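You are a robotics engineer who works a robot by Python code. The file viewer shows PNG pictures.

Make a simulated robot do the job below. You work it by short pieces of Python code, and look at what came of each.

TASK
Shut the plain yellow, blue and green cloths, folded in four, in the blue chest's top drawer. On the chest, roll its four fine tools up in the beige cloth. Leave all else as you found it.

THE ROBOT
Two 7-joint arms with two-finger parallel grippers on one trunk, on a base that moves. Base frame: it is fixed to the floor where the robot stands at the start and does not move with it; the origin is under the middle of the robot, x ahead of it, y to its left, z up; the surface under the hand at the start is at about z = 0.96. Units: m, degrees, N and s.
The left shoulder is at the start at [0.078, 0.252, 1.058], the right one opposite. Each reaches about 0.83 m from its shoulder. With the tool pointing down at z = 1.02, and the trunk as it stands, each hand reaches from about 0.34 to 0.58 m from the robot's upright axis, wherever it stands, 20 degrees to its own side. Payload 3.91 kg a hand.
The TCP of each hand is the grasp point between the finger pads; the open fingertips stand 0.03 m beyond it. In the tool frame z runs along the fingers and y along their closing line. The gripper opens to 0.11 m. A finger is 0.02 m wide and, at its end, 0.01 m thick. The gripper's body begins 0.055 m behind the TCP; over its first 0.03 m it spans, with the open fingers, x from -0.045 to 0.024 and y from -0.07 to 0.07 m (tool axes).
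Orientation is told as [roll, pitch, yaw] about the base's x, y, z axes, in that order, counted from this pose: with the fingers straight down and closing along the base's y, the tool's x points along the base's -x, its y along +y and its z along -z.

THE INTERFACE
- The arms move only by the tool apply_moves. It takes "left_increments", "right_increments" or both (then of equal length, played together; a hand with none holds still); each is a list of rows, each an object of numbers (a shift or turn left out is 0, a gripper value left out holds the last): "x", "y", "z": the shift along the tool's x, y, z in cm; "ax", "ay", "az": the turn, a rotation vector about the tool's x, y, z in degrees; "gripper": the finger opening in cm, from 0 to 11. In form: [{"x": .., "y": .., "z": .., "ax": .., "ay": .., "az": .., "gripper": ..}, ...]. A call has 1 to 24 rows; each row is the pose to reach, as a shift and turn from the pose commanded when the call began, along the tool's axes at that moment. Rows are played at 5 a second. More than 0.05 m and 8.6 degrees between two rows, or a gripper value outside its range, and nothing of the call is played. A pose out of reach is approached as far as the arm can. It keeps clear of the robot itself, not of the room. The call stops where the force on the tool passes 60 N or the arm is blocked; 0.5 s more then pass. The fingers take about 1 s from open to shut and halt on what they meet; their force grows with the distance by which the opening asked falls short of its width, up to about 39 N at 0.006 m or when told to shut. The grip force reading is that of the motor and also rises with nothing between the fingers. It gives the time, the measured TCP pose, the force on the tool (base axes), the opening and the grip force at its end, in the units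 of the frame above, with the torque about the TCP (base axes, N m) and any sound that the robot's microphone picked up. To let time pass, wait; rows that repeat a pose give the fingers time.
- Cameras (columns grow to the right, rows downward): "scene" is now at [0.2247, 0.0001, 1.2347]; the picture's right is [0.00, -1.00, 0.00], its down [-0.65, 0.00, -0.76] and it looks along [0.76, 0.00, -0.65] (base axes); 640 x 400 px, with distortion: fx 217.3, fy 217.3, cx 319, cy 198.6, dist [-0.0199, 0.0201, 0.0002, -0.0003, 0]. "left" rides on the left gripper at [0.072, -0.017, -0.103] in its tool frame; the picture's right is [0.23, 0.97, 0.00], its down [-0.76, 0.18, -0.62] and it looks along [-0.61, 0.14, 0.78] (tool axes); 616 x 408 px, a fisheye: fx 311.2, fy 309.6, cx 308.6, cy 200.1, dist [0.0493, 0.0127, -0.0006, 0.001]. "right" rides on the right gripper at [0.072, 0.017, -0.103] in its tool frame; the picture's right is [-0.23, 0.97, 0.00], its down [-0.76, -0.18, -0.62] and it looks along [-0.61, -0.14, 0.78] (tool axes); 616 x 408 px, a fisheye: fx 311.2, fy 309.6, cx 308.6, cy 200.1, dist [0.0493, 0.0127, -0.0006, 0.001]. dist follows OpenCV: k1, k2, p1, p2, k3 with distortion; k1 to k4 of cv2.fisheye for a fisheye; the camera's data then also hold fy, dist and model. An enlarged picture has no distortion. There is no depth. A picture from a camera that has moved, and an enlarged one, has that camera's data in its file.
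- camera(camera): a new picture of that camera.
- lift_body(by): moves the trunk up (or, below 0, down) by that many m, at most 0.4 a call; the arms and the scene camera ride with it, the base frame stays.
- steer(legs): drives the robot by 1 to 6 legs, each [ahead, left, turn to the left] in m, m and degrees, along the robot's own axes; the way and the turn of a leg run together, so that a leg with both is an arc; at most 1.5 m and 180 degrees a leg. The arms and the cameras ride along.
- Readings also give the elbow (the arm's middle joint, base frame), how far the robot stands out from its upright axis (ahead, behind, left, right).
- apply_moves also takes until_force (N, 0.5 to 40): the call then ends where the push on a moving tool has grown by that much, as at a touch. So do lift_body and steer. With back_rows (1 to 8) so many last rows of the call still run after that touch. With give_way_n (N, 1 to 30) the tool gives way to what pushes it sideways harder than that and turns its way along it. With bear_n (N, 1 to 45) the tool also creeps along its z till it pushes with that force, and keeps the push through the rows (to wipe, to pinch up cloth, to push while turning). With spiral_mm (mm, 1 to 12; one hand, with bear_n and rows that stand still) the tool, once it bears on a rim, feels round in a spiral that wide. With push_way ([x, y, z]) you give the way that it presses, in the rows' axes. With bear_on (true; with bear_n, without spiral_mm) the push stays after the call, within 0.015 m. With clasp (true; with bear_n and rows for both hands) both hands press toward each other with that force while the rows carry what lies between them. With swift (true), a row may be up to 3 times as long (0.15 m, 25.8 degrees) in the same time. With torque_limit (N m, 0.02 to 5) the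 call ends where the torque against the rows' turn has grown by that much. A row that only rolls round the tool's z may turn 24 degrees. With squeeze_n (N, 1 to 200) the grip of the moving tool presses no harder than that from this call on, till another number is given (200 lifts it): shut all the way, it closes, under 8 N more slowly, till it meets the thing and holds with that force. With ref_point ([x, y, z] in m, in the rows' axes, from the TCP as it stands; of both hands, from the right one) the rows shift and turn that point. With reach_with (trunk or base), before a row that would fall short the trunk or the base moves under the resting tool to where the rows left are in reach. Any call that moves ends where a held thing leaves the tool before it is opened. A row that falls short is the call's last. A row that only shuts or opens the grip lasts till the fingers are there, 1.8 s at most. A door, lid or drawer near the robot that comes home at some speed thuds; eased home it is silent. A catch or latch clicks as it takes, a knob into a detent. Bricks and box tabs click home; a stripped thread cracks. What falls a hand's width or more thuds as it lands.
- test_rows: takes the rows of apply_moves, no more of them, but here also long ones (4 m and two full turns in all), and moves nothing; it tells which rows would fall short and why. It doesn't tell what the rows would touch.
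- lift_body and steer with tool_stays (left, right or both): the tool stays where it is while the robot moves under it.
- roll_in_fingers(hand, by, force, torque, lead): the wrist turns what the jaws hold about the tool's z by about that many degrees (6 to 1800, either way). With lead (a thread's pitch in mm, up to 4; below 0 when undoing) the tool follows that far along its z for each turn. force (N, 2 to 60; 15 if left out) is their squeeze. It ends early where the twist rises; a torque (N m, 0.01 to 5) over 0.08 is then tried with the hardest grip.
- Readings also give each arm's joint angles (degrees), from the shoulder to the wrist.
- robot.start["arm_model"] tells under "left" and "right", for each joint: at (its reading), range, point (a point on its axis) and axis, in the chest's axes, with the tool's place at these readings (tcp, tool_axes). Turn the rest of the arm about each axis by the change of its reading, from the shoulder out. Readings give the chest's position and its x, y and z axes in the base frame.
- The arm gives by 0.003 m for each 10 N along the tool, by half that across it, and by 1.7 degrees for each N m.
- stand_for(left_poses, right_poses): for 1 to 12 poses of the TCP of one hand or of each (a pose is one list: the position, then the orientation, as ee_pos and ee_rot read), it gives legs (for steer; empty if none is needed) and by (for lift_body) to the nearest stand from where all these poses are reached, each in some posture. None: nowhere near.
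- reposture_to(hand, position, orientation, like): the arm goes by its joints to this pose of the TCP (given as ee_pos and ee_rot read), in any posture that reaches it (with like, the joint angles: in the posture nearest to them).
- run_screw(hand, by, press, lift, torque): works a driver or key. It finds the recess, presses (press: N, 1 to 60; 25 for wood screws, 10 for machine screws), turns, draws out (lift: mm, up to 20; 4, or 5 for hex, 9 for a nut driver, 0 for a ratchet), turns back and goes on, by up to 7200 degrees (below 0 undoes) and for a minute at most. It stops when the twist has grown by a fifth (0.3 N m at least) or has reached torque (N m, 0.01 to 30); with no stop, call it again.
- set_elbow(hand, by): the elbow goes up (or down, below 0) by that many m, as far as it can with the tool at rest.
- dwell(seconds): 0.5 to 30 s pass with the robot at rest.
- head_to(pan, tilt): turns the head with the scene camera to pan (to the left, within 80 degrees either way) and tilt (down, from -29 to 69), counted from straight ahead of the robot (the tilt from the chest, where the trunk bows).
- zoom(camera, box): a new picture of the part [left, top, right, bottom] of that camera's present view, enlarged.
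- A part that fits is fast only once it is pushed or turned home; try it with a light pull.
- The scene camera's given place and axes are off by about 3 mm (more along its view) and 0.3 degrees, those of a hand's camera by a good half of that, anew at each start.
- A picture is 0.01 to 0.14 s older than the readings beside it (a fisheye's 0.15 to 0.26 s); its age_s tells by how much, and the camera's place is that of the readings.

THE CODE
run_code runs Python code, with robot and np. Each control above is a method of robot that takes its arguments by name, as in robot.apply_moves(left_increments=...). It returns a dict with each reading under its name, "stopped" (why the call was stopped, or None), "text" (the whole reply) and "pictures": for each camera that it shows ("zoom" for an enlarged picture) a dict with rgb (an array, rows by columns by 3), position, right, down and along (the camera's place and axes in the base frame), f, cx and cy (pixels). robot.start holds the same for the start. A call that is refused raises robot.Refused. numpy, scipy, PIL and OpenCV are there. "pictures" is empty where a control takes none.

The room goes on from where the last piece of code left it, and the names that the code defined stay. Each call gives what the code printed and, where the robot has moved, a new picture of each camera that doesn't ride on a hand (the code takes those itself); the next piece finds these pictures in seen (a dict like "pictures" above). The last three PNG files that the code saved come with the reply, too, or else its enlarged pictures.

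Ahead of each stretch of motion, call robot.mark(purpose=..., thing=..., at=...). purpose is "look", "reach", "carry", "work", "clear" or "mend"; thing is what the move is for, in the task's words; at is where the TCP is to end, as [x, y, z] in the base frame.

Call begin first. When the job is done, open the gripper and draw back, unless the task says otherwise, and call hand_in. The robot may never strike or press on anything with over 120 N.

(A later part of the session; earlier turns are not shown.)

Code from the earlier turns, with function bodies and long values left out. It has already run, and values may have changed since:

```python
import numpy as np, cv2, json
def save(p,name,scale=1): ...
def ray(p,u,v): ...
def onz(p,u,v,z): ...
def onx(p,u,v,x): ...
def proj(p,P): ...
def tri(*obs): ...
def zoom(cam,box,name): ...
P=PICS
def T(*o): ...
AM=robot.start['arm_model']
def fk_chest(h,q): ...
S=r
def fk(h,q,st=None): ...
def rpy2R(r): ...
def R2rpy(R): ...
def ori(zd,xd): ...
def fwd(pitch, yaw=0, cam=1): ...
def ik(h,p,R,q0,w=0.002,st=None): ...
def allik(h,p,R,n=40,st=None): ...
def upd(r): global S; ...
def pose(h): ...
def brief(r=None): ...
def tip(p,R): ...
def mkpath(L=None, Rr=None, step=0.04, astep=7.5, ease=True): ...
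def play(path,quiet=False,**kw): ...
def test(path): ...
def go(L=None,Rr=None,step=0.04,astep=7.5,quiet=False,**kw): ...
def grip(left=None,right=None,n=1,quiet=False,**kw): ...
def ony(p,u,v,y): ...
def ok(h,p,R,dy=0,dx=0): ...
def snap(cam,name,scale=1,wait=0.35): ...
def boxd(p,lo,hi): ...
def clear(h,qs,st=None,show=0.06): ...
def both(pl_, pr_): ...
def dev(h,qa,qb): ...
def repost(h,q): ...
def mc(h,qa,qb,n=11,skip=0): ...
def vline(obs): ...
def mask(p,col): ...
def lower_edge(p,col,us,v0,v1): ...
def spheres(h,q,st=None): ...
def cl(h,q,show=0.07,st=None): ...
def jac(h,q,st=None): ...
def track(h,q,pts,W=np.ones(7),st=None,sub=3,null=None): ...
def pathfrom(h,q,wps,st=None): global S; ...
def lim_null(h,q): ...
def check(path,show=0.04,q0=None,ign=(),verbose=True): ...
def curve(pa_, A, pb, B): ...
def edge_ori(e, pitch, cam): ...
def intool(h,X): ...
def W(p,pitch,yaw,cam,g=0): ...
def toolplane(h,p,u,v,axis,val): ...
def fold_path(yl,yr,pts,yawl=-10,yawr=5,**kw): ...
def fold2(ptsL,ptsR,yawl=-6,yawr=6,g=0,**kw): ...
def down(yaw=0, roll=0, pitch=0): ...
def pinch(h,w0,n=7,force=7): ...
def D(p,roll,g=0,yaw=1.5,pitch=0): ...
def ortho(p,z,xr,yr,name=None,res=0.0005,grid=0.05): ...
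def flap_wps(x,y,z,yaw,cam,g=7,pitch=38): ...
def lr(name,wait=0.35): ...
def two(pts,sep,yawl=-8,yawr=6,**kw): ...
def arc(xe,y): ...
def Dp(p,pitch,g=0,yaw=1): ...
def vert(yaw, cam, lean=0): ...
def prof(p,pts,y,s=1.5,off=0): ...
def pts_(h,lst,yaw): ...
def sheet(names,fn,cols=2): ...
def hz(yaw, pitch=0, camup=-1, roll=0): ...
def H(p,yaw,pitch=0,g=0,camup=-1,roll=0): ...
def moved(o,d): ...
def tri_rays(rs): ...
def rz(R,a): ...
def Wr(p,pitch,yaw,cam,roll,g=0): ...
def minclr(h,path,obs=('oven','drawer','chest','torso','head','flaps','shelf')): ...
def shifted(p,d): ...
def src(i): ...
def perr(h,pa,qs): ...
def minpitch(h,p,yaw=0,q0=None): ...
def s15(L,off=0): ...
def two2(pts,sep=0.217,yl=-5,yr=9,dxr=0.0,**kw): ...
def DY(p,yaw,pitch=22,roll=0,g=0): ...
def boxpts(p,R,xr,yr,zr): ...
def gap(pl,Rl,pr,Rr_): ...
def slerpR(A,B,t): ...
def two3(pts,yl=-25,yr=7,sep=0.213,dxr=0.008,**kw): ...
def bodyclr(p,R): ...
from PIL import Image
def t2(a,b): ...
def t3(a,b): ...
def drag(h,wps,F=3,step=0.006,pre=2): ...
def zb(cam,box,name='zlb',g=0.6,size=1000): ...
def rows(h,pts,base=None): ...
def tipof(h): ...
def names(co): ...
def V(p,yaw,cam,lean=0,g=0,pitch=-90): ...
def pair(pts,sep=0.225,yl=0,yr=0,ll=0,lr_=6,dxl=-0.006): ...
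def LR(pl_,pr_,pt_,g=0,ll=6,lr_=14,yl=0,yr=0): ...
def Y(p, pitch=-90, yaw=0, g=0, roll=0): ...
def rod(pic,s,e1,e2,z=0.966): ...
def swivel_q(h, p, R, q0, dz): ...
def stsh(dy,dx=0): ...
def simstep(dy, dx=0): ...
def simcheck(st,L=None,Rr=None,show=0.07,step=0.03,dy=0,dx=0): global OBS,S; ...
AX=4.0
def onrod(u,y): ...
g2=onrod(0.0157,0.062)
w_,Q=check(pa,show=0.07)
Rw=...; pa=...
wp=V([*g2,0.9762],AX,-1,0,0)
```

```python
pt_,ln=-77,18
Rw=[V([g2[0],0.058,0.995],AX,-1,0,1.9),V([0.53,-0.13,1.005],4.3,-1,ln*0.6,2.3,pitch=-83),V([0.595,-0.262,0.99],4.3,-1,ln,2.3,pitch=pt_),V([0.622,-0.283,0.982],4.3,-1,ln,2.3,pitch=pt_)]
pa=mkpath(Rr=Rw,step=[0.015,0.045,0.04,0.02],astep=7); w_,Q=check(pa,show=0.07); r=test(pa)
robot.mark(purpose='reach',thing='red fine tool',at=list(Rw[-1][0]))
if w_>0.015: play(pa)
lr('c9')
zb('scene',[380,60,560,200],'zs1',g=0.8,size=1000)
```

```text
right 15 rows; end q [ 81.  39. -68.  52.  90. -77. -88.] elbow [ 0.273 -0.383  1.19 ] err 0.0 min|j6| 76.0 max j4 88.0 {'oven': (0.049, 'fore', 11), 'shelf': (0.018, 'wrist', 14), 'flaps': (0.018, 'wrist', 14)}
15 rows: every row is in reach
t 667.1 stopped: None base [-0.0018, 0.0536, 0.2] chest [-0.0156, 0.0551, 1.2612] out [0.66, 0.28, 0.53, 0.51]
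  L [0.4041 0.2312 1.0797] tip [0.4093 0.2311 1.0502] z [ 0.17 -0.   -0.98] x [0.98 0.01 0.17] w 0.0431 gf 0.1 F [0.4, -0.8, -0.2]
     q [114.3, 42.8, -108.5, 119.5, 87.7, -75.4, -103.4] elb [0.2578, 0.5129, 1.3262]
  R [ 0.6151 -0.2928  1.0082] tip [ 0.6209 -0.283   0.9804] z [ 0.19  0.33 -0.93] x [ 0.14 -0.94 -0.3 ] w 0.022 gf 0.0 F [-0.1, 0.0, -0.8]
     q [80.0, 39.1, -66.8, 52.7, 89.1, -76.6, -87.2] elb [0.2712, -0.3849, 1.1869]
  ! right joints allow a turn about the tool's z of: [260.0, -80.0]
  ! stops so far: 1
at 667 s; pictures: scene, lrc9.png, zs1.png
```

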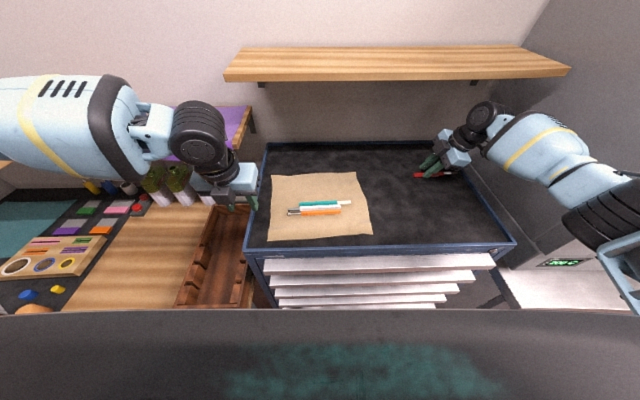

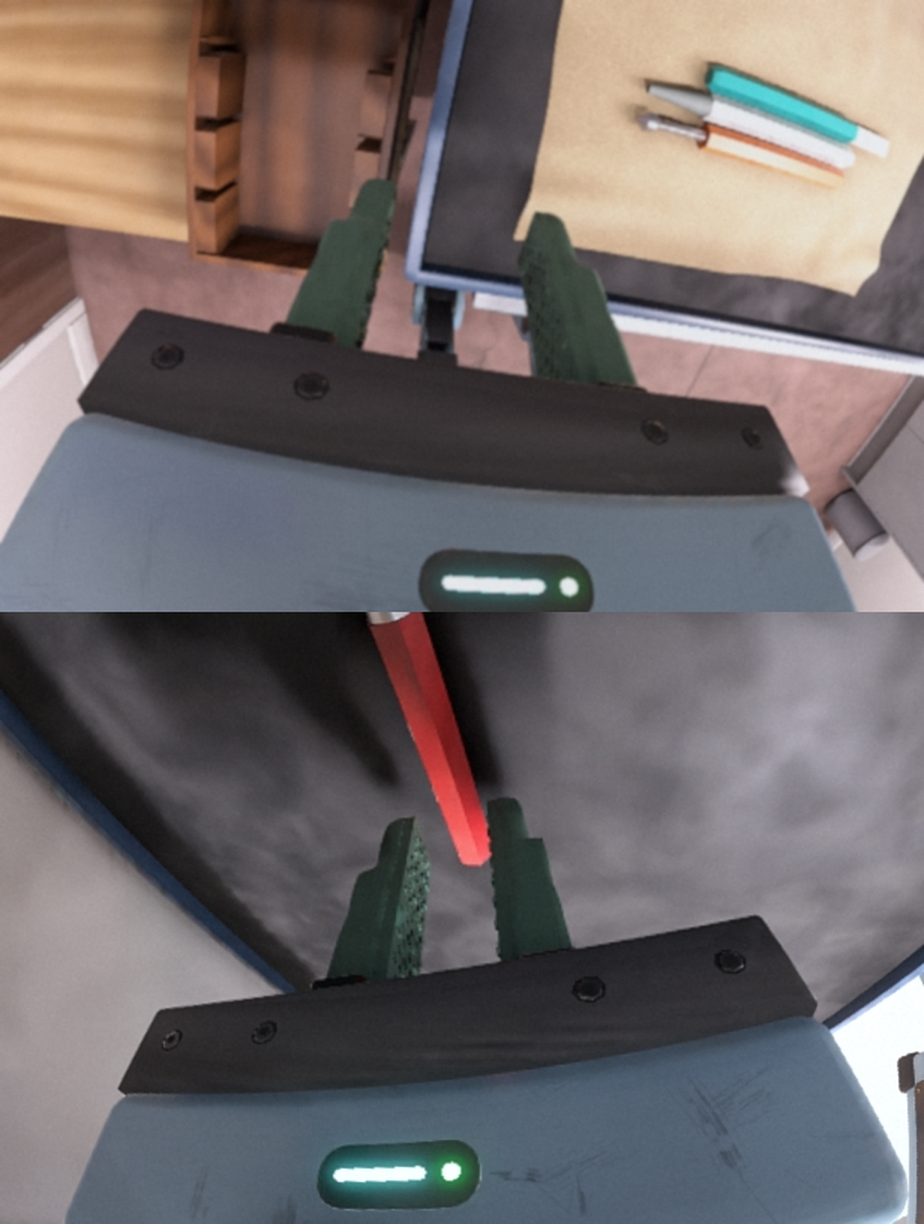

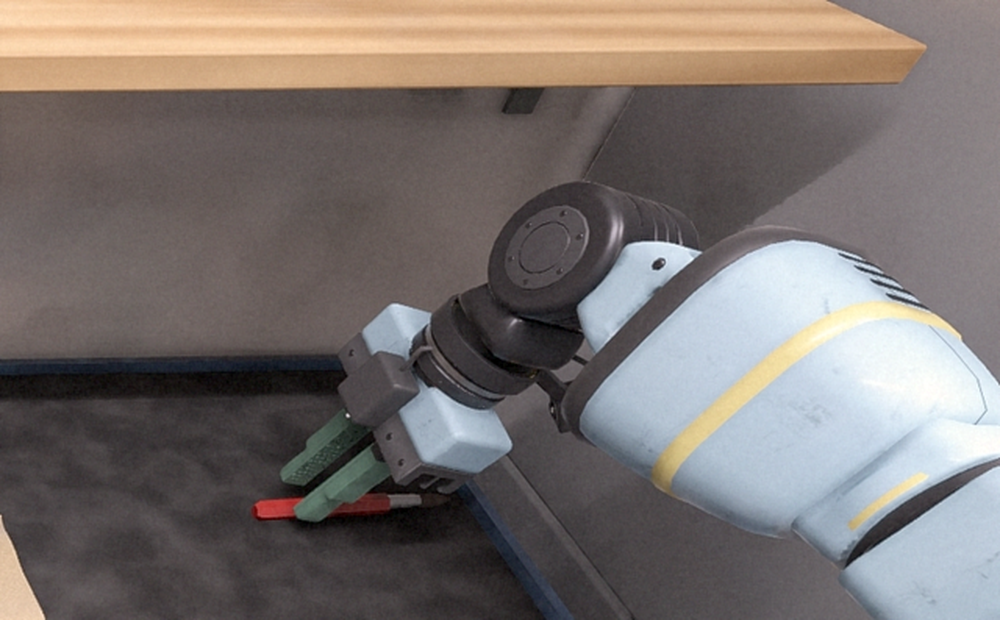

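```python
for z in (0.963,0.965,0.967):
    r_=rod(P['rc9'],1.5,[(458,857-612),(369,624-612)],[(487,845-612),(422,614-612)],z=z)
print('end',onz(P['rc9'],476/1.5,(864-612)/1.5,0.965))
print(T(('rc9',474,862-612,1.5),('rc6',212,986-612,1.5)),T(('rc9',396,620-612,1.5),('rc6',110,833-612,1.5)))
```

```text
from [ 0.6236 -0.254 ] to [ 0.6305 -0.3503] heading -85.9 width 0.014
from [ 0.6229 -0.2565] to [ 0.6298 -0.3511] heading -85.9 width 0.0138
from [ 0.6223 -0.2589] to [ 0.629  -0.3519] heading -85.9 width 0.0135
end [ 0.6225 -0.2482  0.965 ]
(array([ 0.6211, -0.2579,  0.9702]), [0.0009, 0.0009]) (array([ 0.6284, -0.353 ,  0.9677]), [0.0011, 0.0011])
at 667 s; pictures: none, as the robot has not moved
```

```python
w1=V([0.6238,-0.286,0.972],4.1,-1,ln,1.95,pitch=pt_); w2=V([0.6255,-0.286,0.962],4.1,-1,ln,1.95,pitch=pt_)
robot.mark(purpose='reach',thing='red fine tool',at=list(w2[0]))
pa=mkpath(Rr=[w1,w2],step=[0.005,0.0025],ease=False); check(pa,show=0.06)
play(pa,until_force=2.5)
grip(right=0,n=1,squeeze_n=20)
lr('d1')
zb('scene',[405,150,465,190],'zs1',g=0.7,size=1000)
```

```text
right 6 rows; end q [ 79.  37. -67.  49.  89. -75. -90.] elbow [ 0.276 -0.376  1.181] err 0.0 min|j6| 75.0 max j4 51.0 {'shelf': (0.024, 'wrist', 0), 'flaps': (0.024, 'wrist', 0), 'chest': (0.051, 'body', 5)}
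ENDED EARLY stopped in row 5 (right hand): the force on the tool changed by as much as was asked; the commanded pose now lies on the row's line, as far along as the tool got 0.00520569068111217
t 668.7 stopped: stopped in row 5 (right hand): the force on the tool changed by as much as was asked; the commanded pose now lies on the row's line, as far along as the tool got base [-0.0018, 0.0536, 0.2] chest [-0.0157, 0.055, 1.2611] out [0.66, 0.28, 0.53, 0.5]
  L [0.404  0.2312 1.0795] tip [0.4092 0.2311 1.05  ] z [ 0.17 -0.   -0.98] x [0.98 0.01 0.17] w 0.0431 gf 0.0 F [0.4, -0.7, 0.0]
     q [114.3, 42.8, -108.5, 119.5, 87.7, -75.4, -103.4] elb [0.2578, 0.5129, 1.3262]
  R [ 0.6196 -0.2959  0.995 ] tip [ 0.6254 -0.2862  0.9672] z [ 0.19  0.32 -0.93] x [ 0.14 -0.94 -0.3 ] w 0.0189 gf 0.0 F [0.2, -0.2, -0.7]
     q [79.3, 37.5, -66.6, 49.2, 88.9, -75.8, -89.4] elb [0.2749, -0.3769, 1.183]
  ! right joints allow a turn about the tool's z of: [260.0, -80.0]
  ! stops so far: 1
  ! stopped in row 5 (right hand): the force on the tool changed by as much as was asked; the commanded pose now lies on the row's line, as far along as the tool got
t 669.3 stopped: None base [-0.0018, 0.0536, 0.2] chest [-0.0157, 0.055, 1.2612] out [0.66, 0.28, 0.53, 0.5]
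  L [0.4041 0.2312 1.0798] tip [0.4093 0.2311 1.0503] z [ 0.17 -0.   -0.98] x [0.98 0.01 0.17] w 0.0431 gf 0.0 F [0.5, -0.8, -0.1]
     q [114.4, 42.8, -108.5, 119.5, 87.7, -75.4, -103.4] elb [0.2578, 0.5129, 1.3262]
  R [ 0.6197 -0.296   0.9951] tip [ 0.6255 -0.2863  0.9673] z [ 0.19  0.32 -0.93] x [ 0.14 -0.94 -0.3 ] w 0.0139 gf 17.1 F [0.2, -0.1, -0.7]
     q [79.3, 37.5, -66.6, 49.2, 88.8, -75.7, -89.5] elb [0.2749, -0.3769, 1.183]
  ! right joints allow a turn about the tool's z of: [260.0, -80.0]
  ! stops so far: 1
at 669 s; pictures: scene, lrd1.png, zs1.png
```

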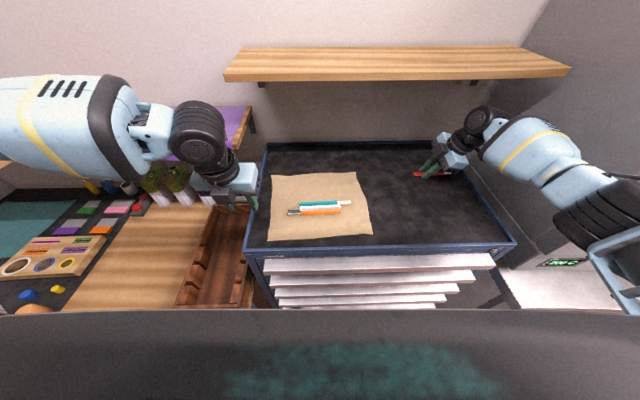

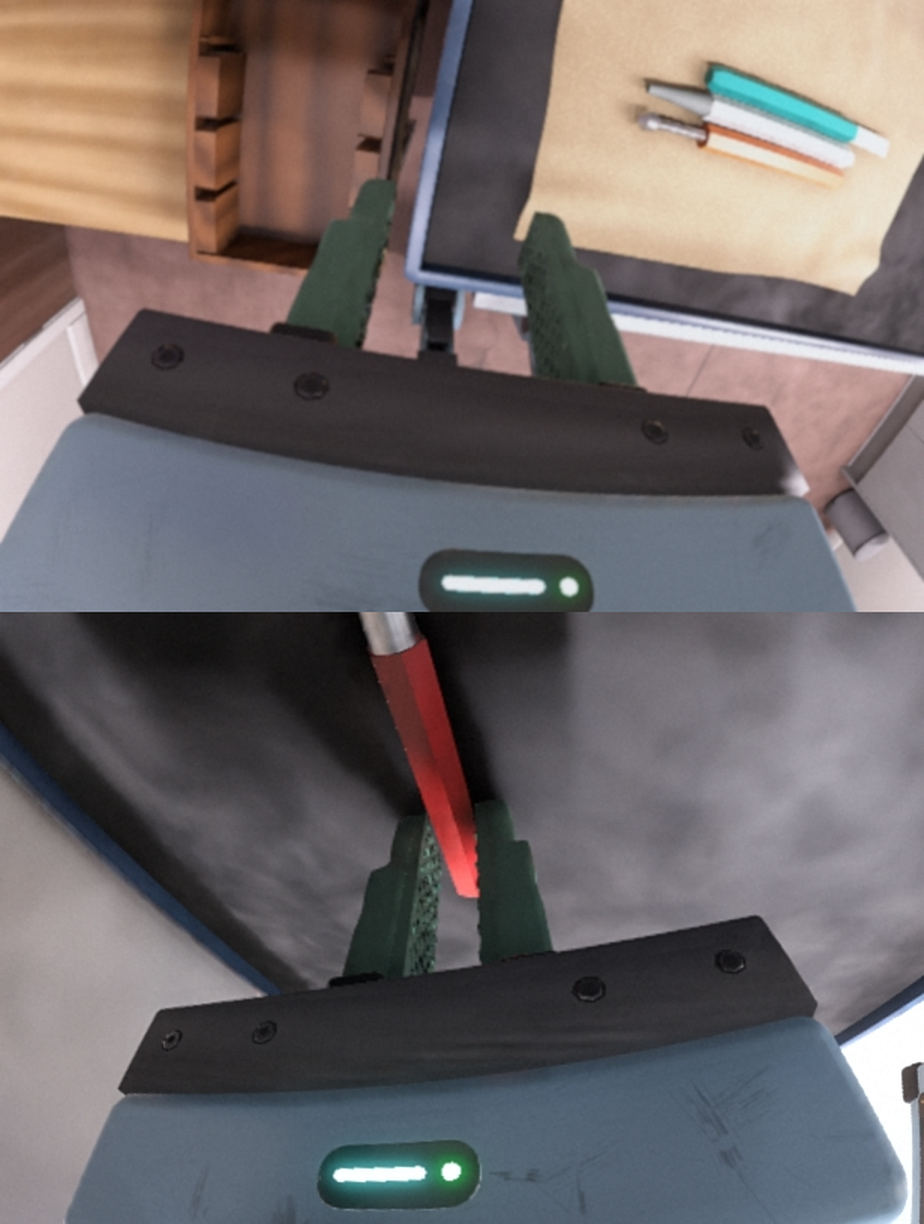

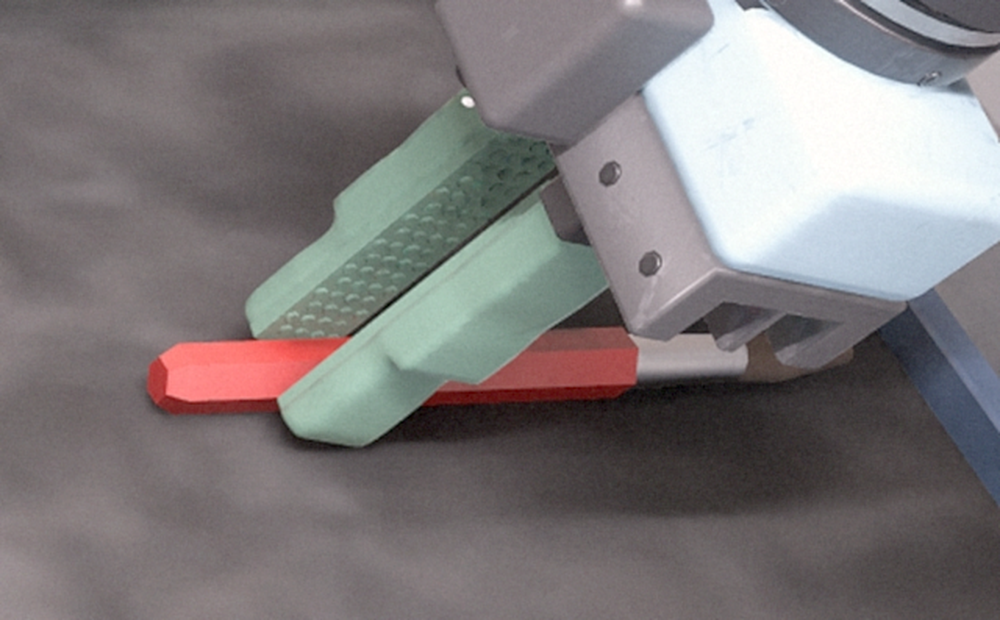

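```python
g4=onrod(0.0088,0.082)
Rw=[V([0.619,-0.285,0.977],4.1,-1,ln,pitch=pt_),V([0.575,-0.24,0.992],4.1,-1,ln,pitch=-79),V([0.50,-0.07,1.015],AX,-1,ln,pitch=-86),V([g4[0]+0.001,0.07,1.008],AX,-1,ln),V([*g4,0.99],AX,-1,ln)]
pa=mkpath(Rr=Rw,step=[0.008,0.03,0.04,0.04,0.012],astep=7); w_,Q=check(pa,show=0.07); r=test(pa)
robot.mark(purpose='carry',thing='red fine tool',at=list(V([*g4,0.982],AX,-1,ln)[0]))
if w_>0.015: play(pa)
lr('d2')
zb('scene',[275,180,365,230],'zs1',g=0.8,size=1000)
```

```text
right 15 rows; end q [ 80.  14. -76.  82.  81. -82. -29.] elbow [ 0.322 -0.251  1.169] err 0.0 min|j6| 76.0 max j4 91.0 {'oven': (0.05, 'fore', 3), 'shelf': (0.021, 'wrist', 2), 'flaps': (0.021, 'wrist', 2), 'chest': (0.06, 'body', 0)}
15 rows: every row is in reach
t 672.7 stopped: None base [-0.0018, 0.0536, 0.2] chest [-0.0153, 0.0551, 1.2611] out [0.53, 0.28, 0.53, 0.38]
  L [0.404  0.2311 1.0797] tip [0.4092 0.231  1.0502] z [ 0.17 -0.   -0.98] x [0.98 0.01 0.17] w 0.0431 gf 0.1 F [0.2, -0.6, -0.4]
     q [114.4, 42.8, -108.5, 119.5, 87.7, -75.4, -103.4] elb [0.2578, 0.5129, 1.3262]
  R [0.4725 0.0724 1.0176] tip [0.4719 0.0816 0.989 ] z [-0.02  0.31 -0.95] x [ 0.07 -0.95 -0.31] w 0.0139 gf 19.4 F [0.2, 0.2, -0.7]
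     q [79.8, 14.3, -74.9, 82.7, 80.1, -82.3, -29.3] elb [0.321, -0.25, 1.166]
  ! right joints allow a turn about the tool's z of: [220.0, -140.0]
  ! stops so far: 1
at 673 s; pictures: scene, lrd2.png, zs1.png
```

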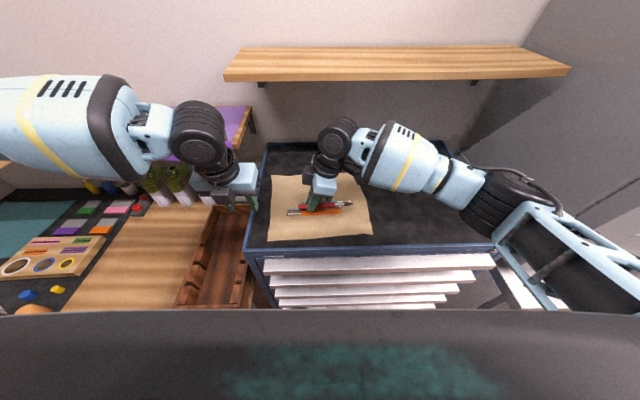

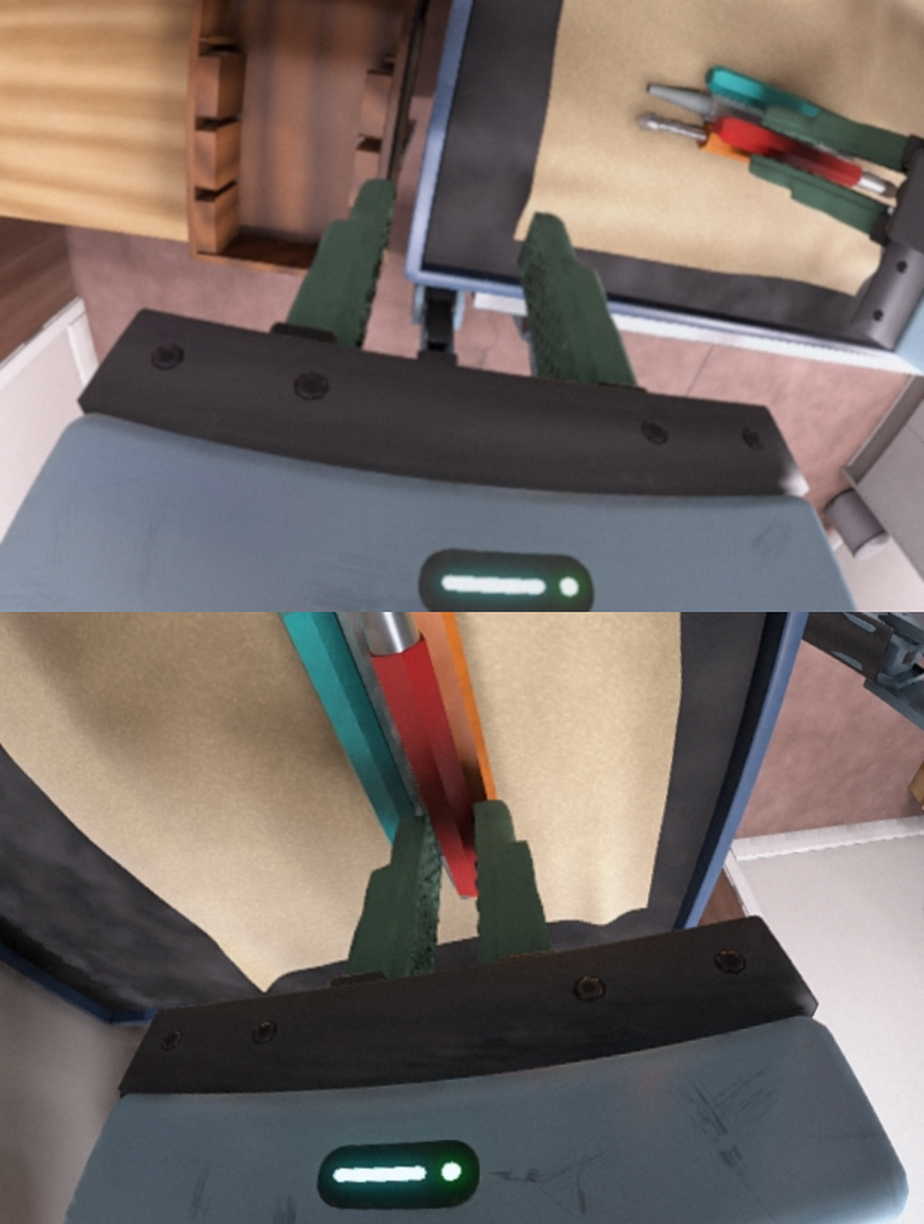

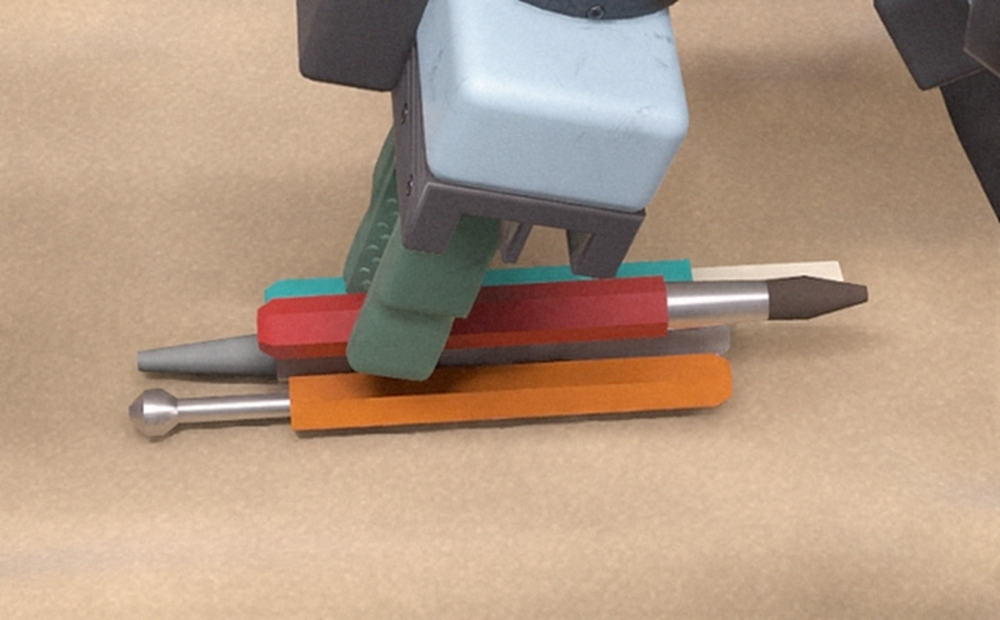

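```python
w2=V([g4[0]+0.0005,g4[1],0.977],AX,-1,ln,0)
robot.mark(purpose='carry',thing='red fine tool',at=list(w2[0]))
play(mkpath(Rr=[w2],step=0.0025,ease=False),until_force=1.5)
robot.mark(purpose='clear',thing='red fine tool',at=S['right_ee_pos'])
grip(right=2.2)
lr('d3')
zb('scene',[275,180,365,230],'zs1',g=0.8,size=1000)
```

```text
ENDED EARLY stopped in row 5 (right hand): the force on the tool changed by as much as was asked; the commanded pose now lies on the row's line, as far along as the tool got 0.002470391865416662
t 674.4 stopped: stopped in row 5 (right hand): the force on the tool changed by as much as was asked; the commanded pose now lies on the row's line, as far along as the tool got base [-0.0017, 0.0536, 0.2] chest [-0.0153, 0.0552, 1.2611] out [0.53, 0.28, 0.53, 0.38]
  L [0.4041 0.2312 1.0796] tip [0.4093 0.2311 1.0501] z [ 0.17 -0.   -0.98] x [0.98 0.01 0.17] w 0.0431 gf 0.1 F [0.4, -0.6, -0.3]
     q [114.4, 42.8, -108.5, 119.5, 87.7, -75.4, -103.4] elb [0.2589, 0.5129, 1.326]
  R [0.4733 0.0724 1.0079] tip [0.4727 0.0816 0.9793] z [-0.02  0.31 -0.95] x [ 0.07 -0.95 -0.31] w 0.0139 gf 19.4 F [-0.3, 0.5, -0.7]
     q [79.0, 14.1, -75.2, 82.1, 79.5, -81.5, -29.9] elb [0.3201, -0.25, 1.1611]
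  ! right joints allow a turn about the tool's z of: [220.0, -140.0]
  ! stops so far: 1
  ! stopped in row 5 (right hand): the force on the tool changed by as much as was asked; the commanded pose now lies on the row's line, as far along as the tool got
t 675.0 stopped: None base [-0.0018, 0.0536, 0.2] chest [-0.0153, 0.0552, 1.2611] out [0.53, 0.28, 0.53, 0.38]
  L [0.4041 0.2312 1.0797] tip [0.4093 0.2311 1.0502] z [ 0.17 -0.   -0.98] x [0.98 0.01 0.17] w 0.0431 gf 0.1 F [0.3, -0.6, -0.3]
     q [114.4, 42.8, -108.5, 119.5, 87.7, -75.4, -103.4] elb [0.2579, 0.513, 1.326]
  R [0.4733 0.0725 1.0081] tip [0.4727 0.0816 0.9795] z [-0.02  0.3  -0.95] x [ 0.07 -0.95 -0.31] w 0.022 gf 0.1 F [0.0, 0.4, -0.7]
     q [79.0, 14.1, -75.2, 82.1, 79.5, -81.5, -29.9] elb [0.3201, -0.25, 1.1611]
  ! right joints allow a turn about the tool's z of: [220.0, -140.0]
  ! stops so far: 1
at 675 s; pictures: scene, lrd3.png, zs1.png
```

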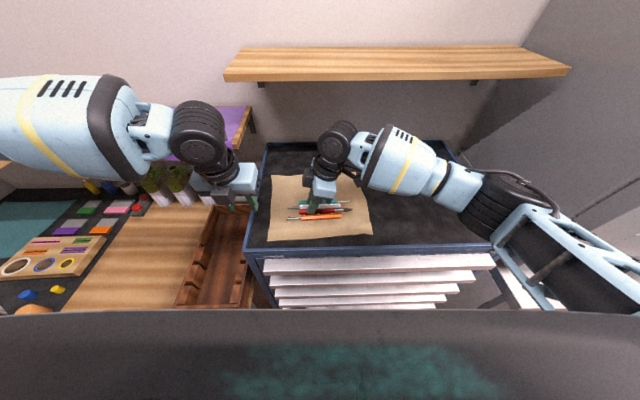

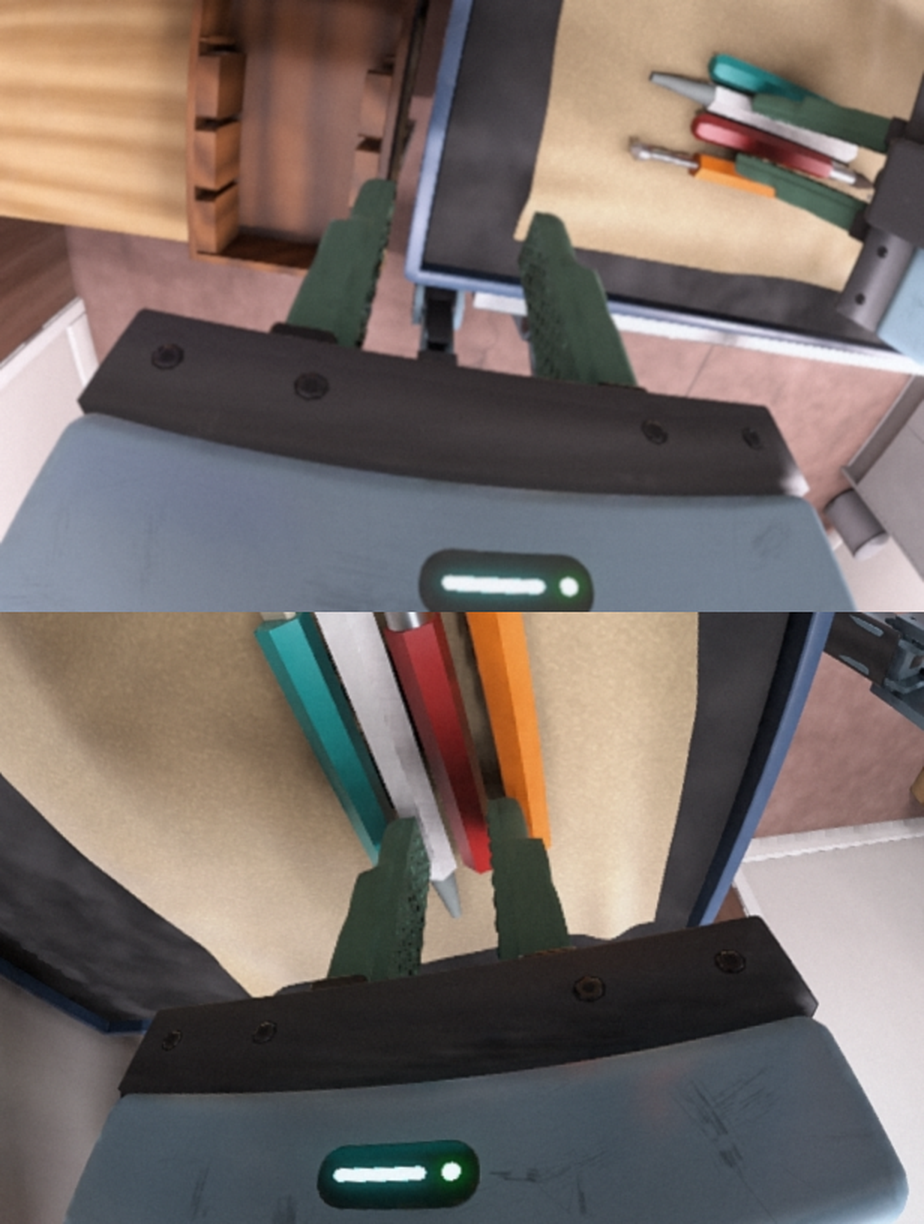

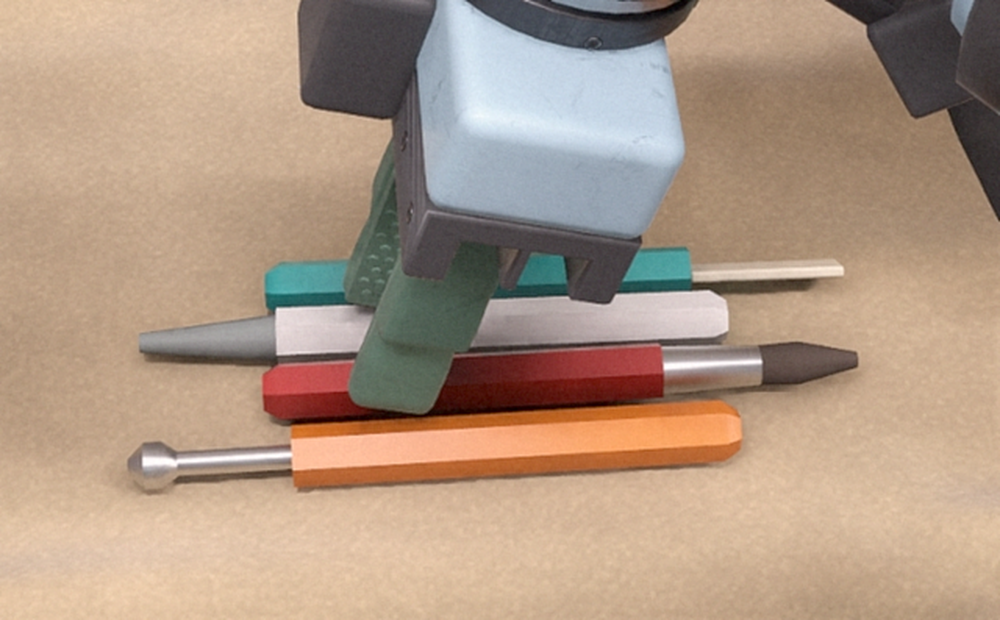

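```python
ortho(P['zs1'],0.9655,(0.42,0.53),(-0.06,0.17),'oa',0.0002,0.01)
zb('right',[150,0,400,230],'zr1',g=0.8,size=1000)
zb('left',[400,10,616,160],'zl1',g=0.8,size=1000)
```

```text
at 675 s; pictures: oa.png, zr1.png, zl1.png
```

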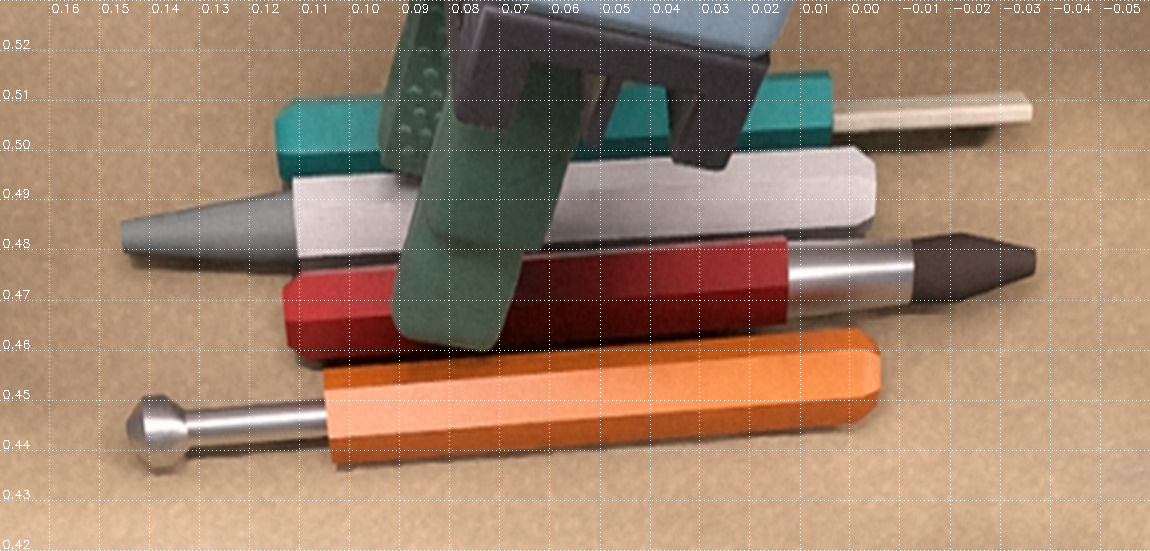

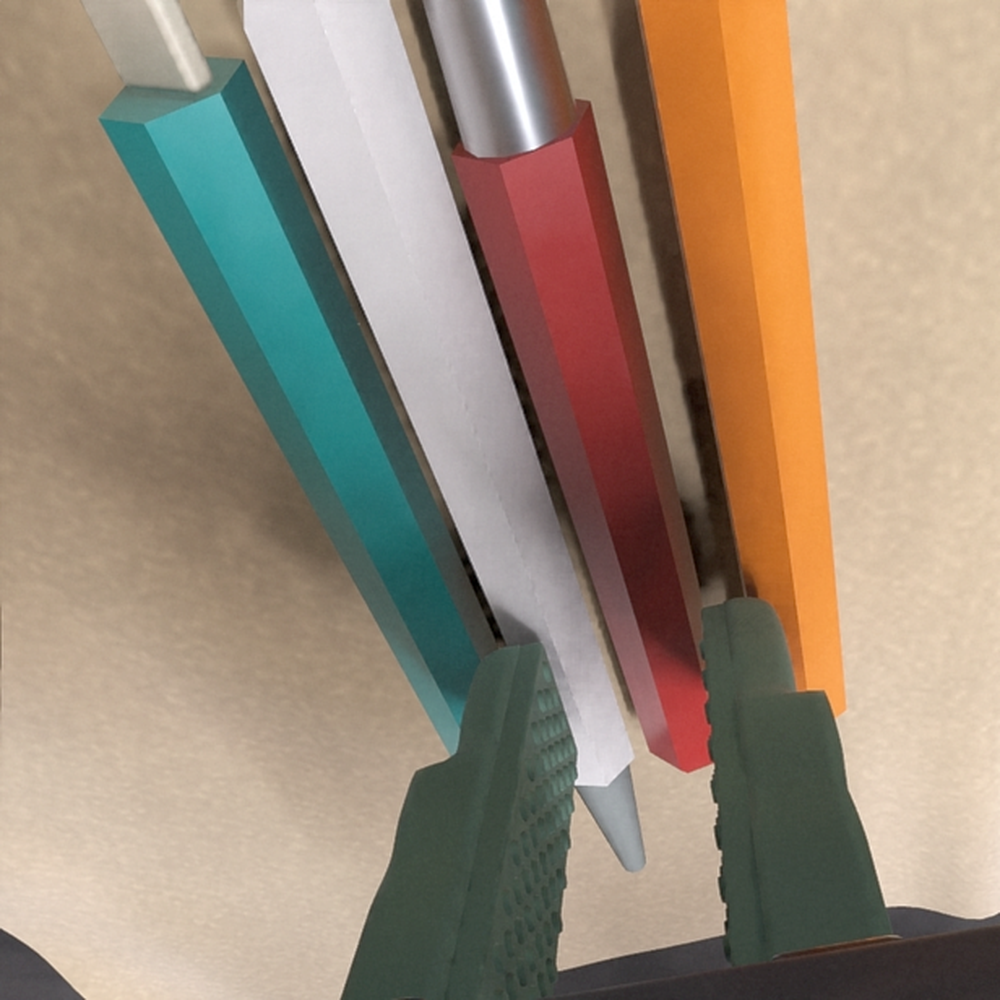

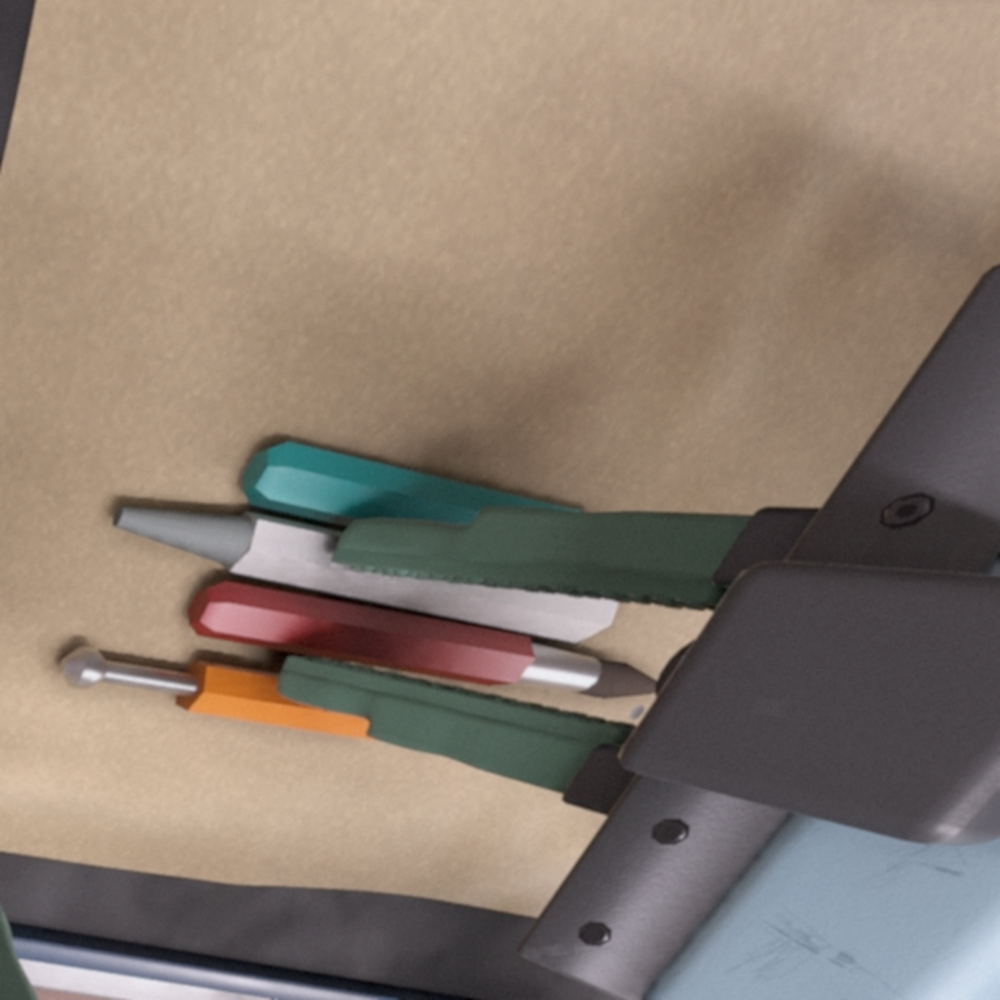

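```python
zl=zb('left',[300,90,440,200],'zl1',g=0.8,size=1000)
print('NL from L',onz(P['ld3'],515/1.5,238/1.5,0.958))
print('NR from L(c9)',onz(P['lc9'],856/1.5,294/1.5,0.958))
print('NL from R',onz(P['rd3'],655/1.5,(922-612)/1.5,0.960))
Lw=[Y([0.402,0.22,1.04],-83,2,4.3),Y([0.385,0.175,1.005],-88,4,4.2),Y([0.380,0.161,0.985],-90,4,4.2)]
Rw=[V([0.470,0.07,1.003],AX+3,-1,ln-3,2.4),V([0.43,-0.02,1.015],50,-1,6,3.6),Y([0.402,-0.058,0.987],-90,4,4.2)]
pa=mkpath(Lw,Rw,step=0.035,astep=7.8); w_,Q=check(pa,show=0.08); r=test(pa)
```

```text
NL from L [0.3762 0.1904 0.958 ]
NR from L(c9) [ 0.3996 -0.0795  0.958 ]
NL from R [0.3804 0.19   0.96  ]
left 14 rows; end q [ 106.   30. -109.  112.   91.  -73.  -95.] elbow [0.306 0.447 1.293] err 0.0 min|j6| 73.0 max j4 119.0 {}
right 14 rows; end q [  84.   32.  -83.  108.   79.  -93. -109.] elbow [ 0.296 -0.348  1.194] err 0.0 min|j6| 85.0 max j4 108.0 {'shelf': (0.075, 'wrist', 1), 'flaps': (0.075, 'wrist', 1)}
  hands (0.057, 'body', 'body', 11)
14 rows: every row is in reach
at 675 s; pictures: scene, zl1.png
```

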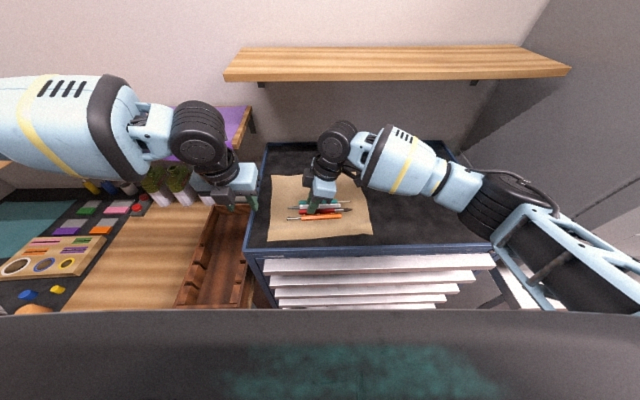

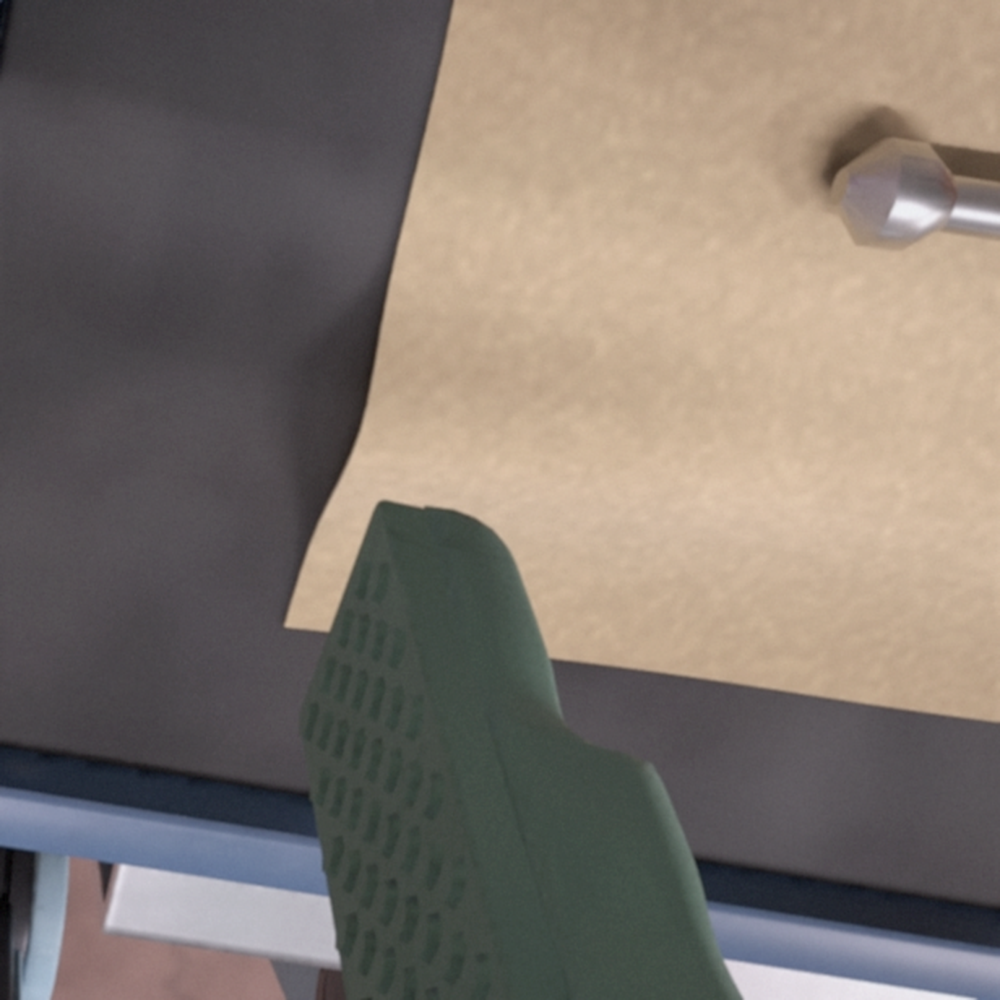

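```python
robot.mark(purpose='reach',thing='beige cloth',at=list(Rw[-1][0]))
play(pa,squeeze_n=200)
lr('d4')
z1=zb('scene',[255,185,385,250],'zs1',g=0.8,size=1000)
```

```text
t 678.6 stopped: None base [-0.0018, 0.0536, 0.2] chest [-0.015, 0.0551, 1.2609] out [0.5, 0.28, 0.46, 0.47]
  L [0.3795 0.1608 1.0145] tip [0.3795 0.1609 0.9845] z [ 0.  0. -1.] x [1.   0.07 0.  ] w 0.0431 gf 0.1 F [0.2, -0.2, -0.5]
     q [106.2, 29.5, -109.5, 112.5, 91.0, -73.2, -94.4] elb [0.3061, 0.4469, 1.293]
  R [ 0.4012 -0.0576  1.0171] tip [ 0.401  -0.0575  0.9871] z [-0.01  0.   -1.  ] x [ 1.    0.07 -0.01] w 0.04 gf 0.2 F [0.3, 0.6, -0.5]
     q [83.7, 32.0, -82.1, 108.4, 79.4, -93.9, -108.6] elb [0.2961, -0.348, 1.1909]
  ! left joints allow a turn about the tool's z of: [70.0, -280.0]
  ! right joints allow a turn about the tool's z of: [280.0, -60.0]
  ! stops so far: 1
at 679 s; pictures: scene, lrd4.png, zs1.png
```

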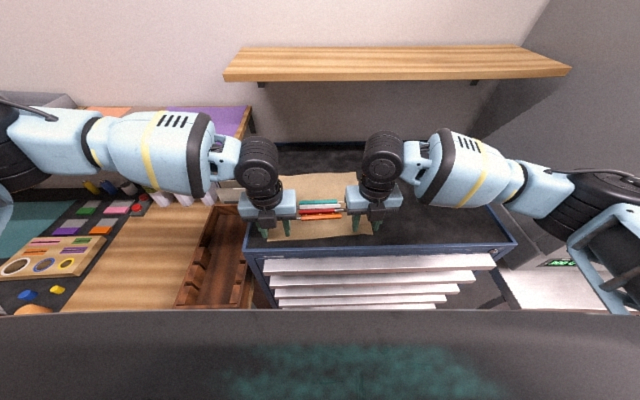

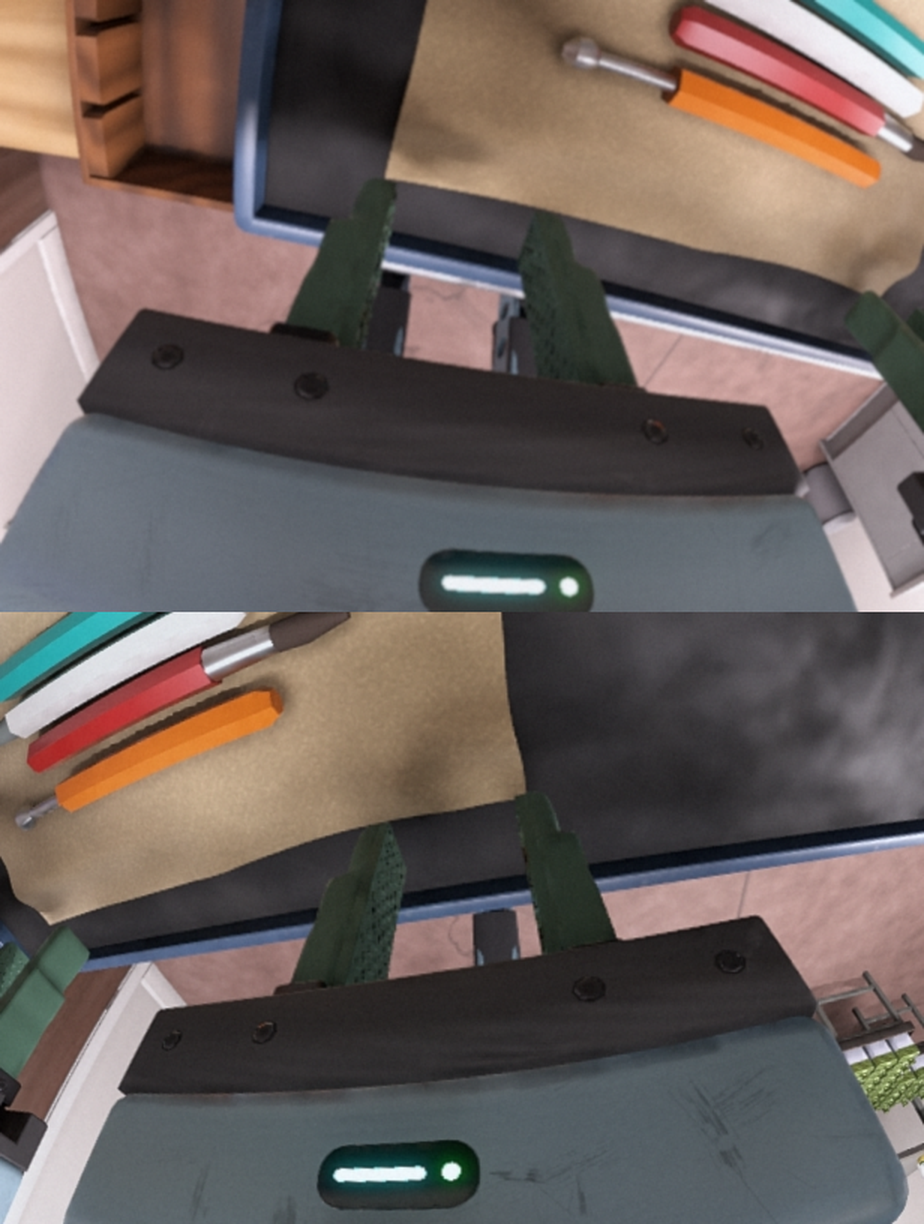

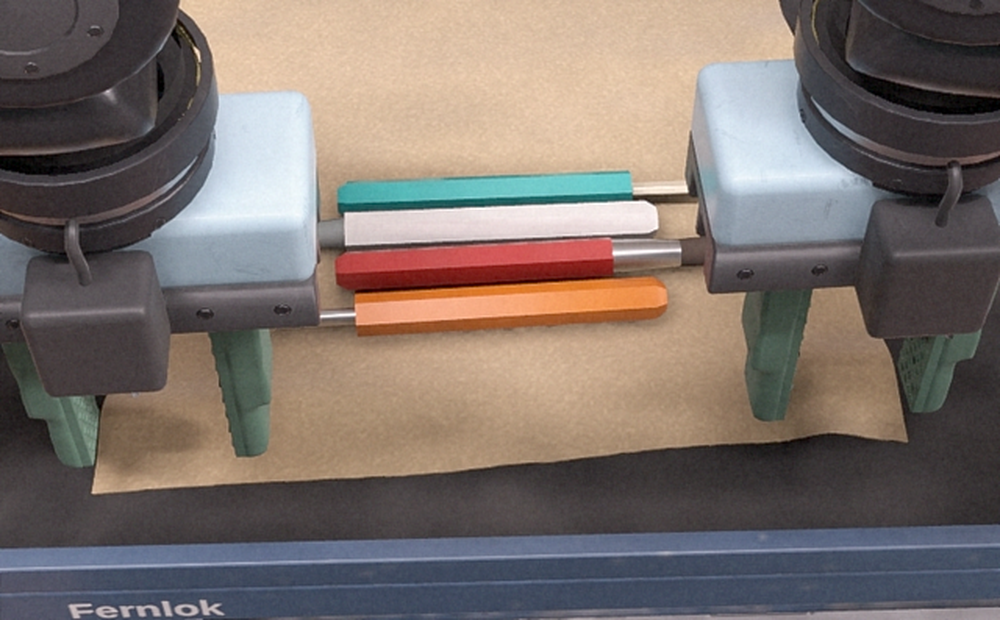

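```python
for uv in [(386,179),(460,194),(540,212),(700,249)]: print('L edge',onz(P['ld4'],uv[0]/1.5,uv[1]/1.5,0.958).round(4))
for uv in [(526,795),(450,812),(375,824),(300,849),(220,875)]: print('R edge',onz(P['rd4'],uv[0]/1.5,(uv[1]-612)/1.5,0.960).round(4))
print('orange L',onz(P['ld4'],674/1.5,88/1.5,0.965),'R',onz(P['rd4'],272/1.5,(706-612)/1.5,0.967))
zl=zb('left',[220,70,400,190],'zl1',g=0.7,size=900)
zr=zb('right',[210,70,390,190],'zr1',g=0.7,size=900)
for h,z_,nm in (('left',zl,'zl1'),('right',zr,'zr1')):
    p,R=pose(h);w=S[h+'_gripper_width']
    im=np.array(Image.open(nm+'.png'))
    for sy in(-1,1):
        pts=np.array([p+R@[x,sy*(w/2+t),0.03] for x,t in[(-0.01,0),(0.01,0),(0.01,0.01),(-0.01,0.01)]])
        for dz,col in((0,(255,0,0)),(0.9585+(0.002 if h=='right' else 0)-pts[0][2],(0,0,255))):
            uv=(proj(z_,pts+[0,0,dz])*z_['scale']).astype(np.int32); cv2.polylines(im,[uv],True,col,1)
    Image.fromarray(im).save(nm+'.png')
```

```text
L edge [0.3754 0.1896 0.958 ]
L edge [0.3772 0.1615 0.958 ]
L edge [0.3793 0.1299 0.958 ]
L edge [0.3862 0.0559 0.958 ]
R edge [ 0.3991 -0.0808  0.96  ]
R edge [ 0.3964 -0.0516  0.96  ]
R edge [ 0.3963 -0.0219  0.96  ]
R edge [0.3911 0.0123 0.96  ]
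R edge [0.3857 0.0554 0.96  ]
orange L [0.4423 0.1063 0.965 ] R [ 0.4513 -0.0007  0.967 ]
at 679 s; pictures: zl1.png, zr1.png
```

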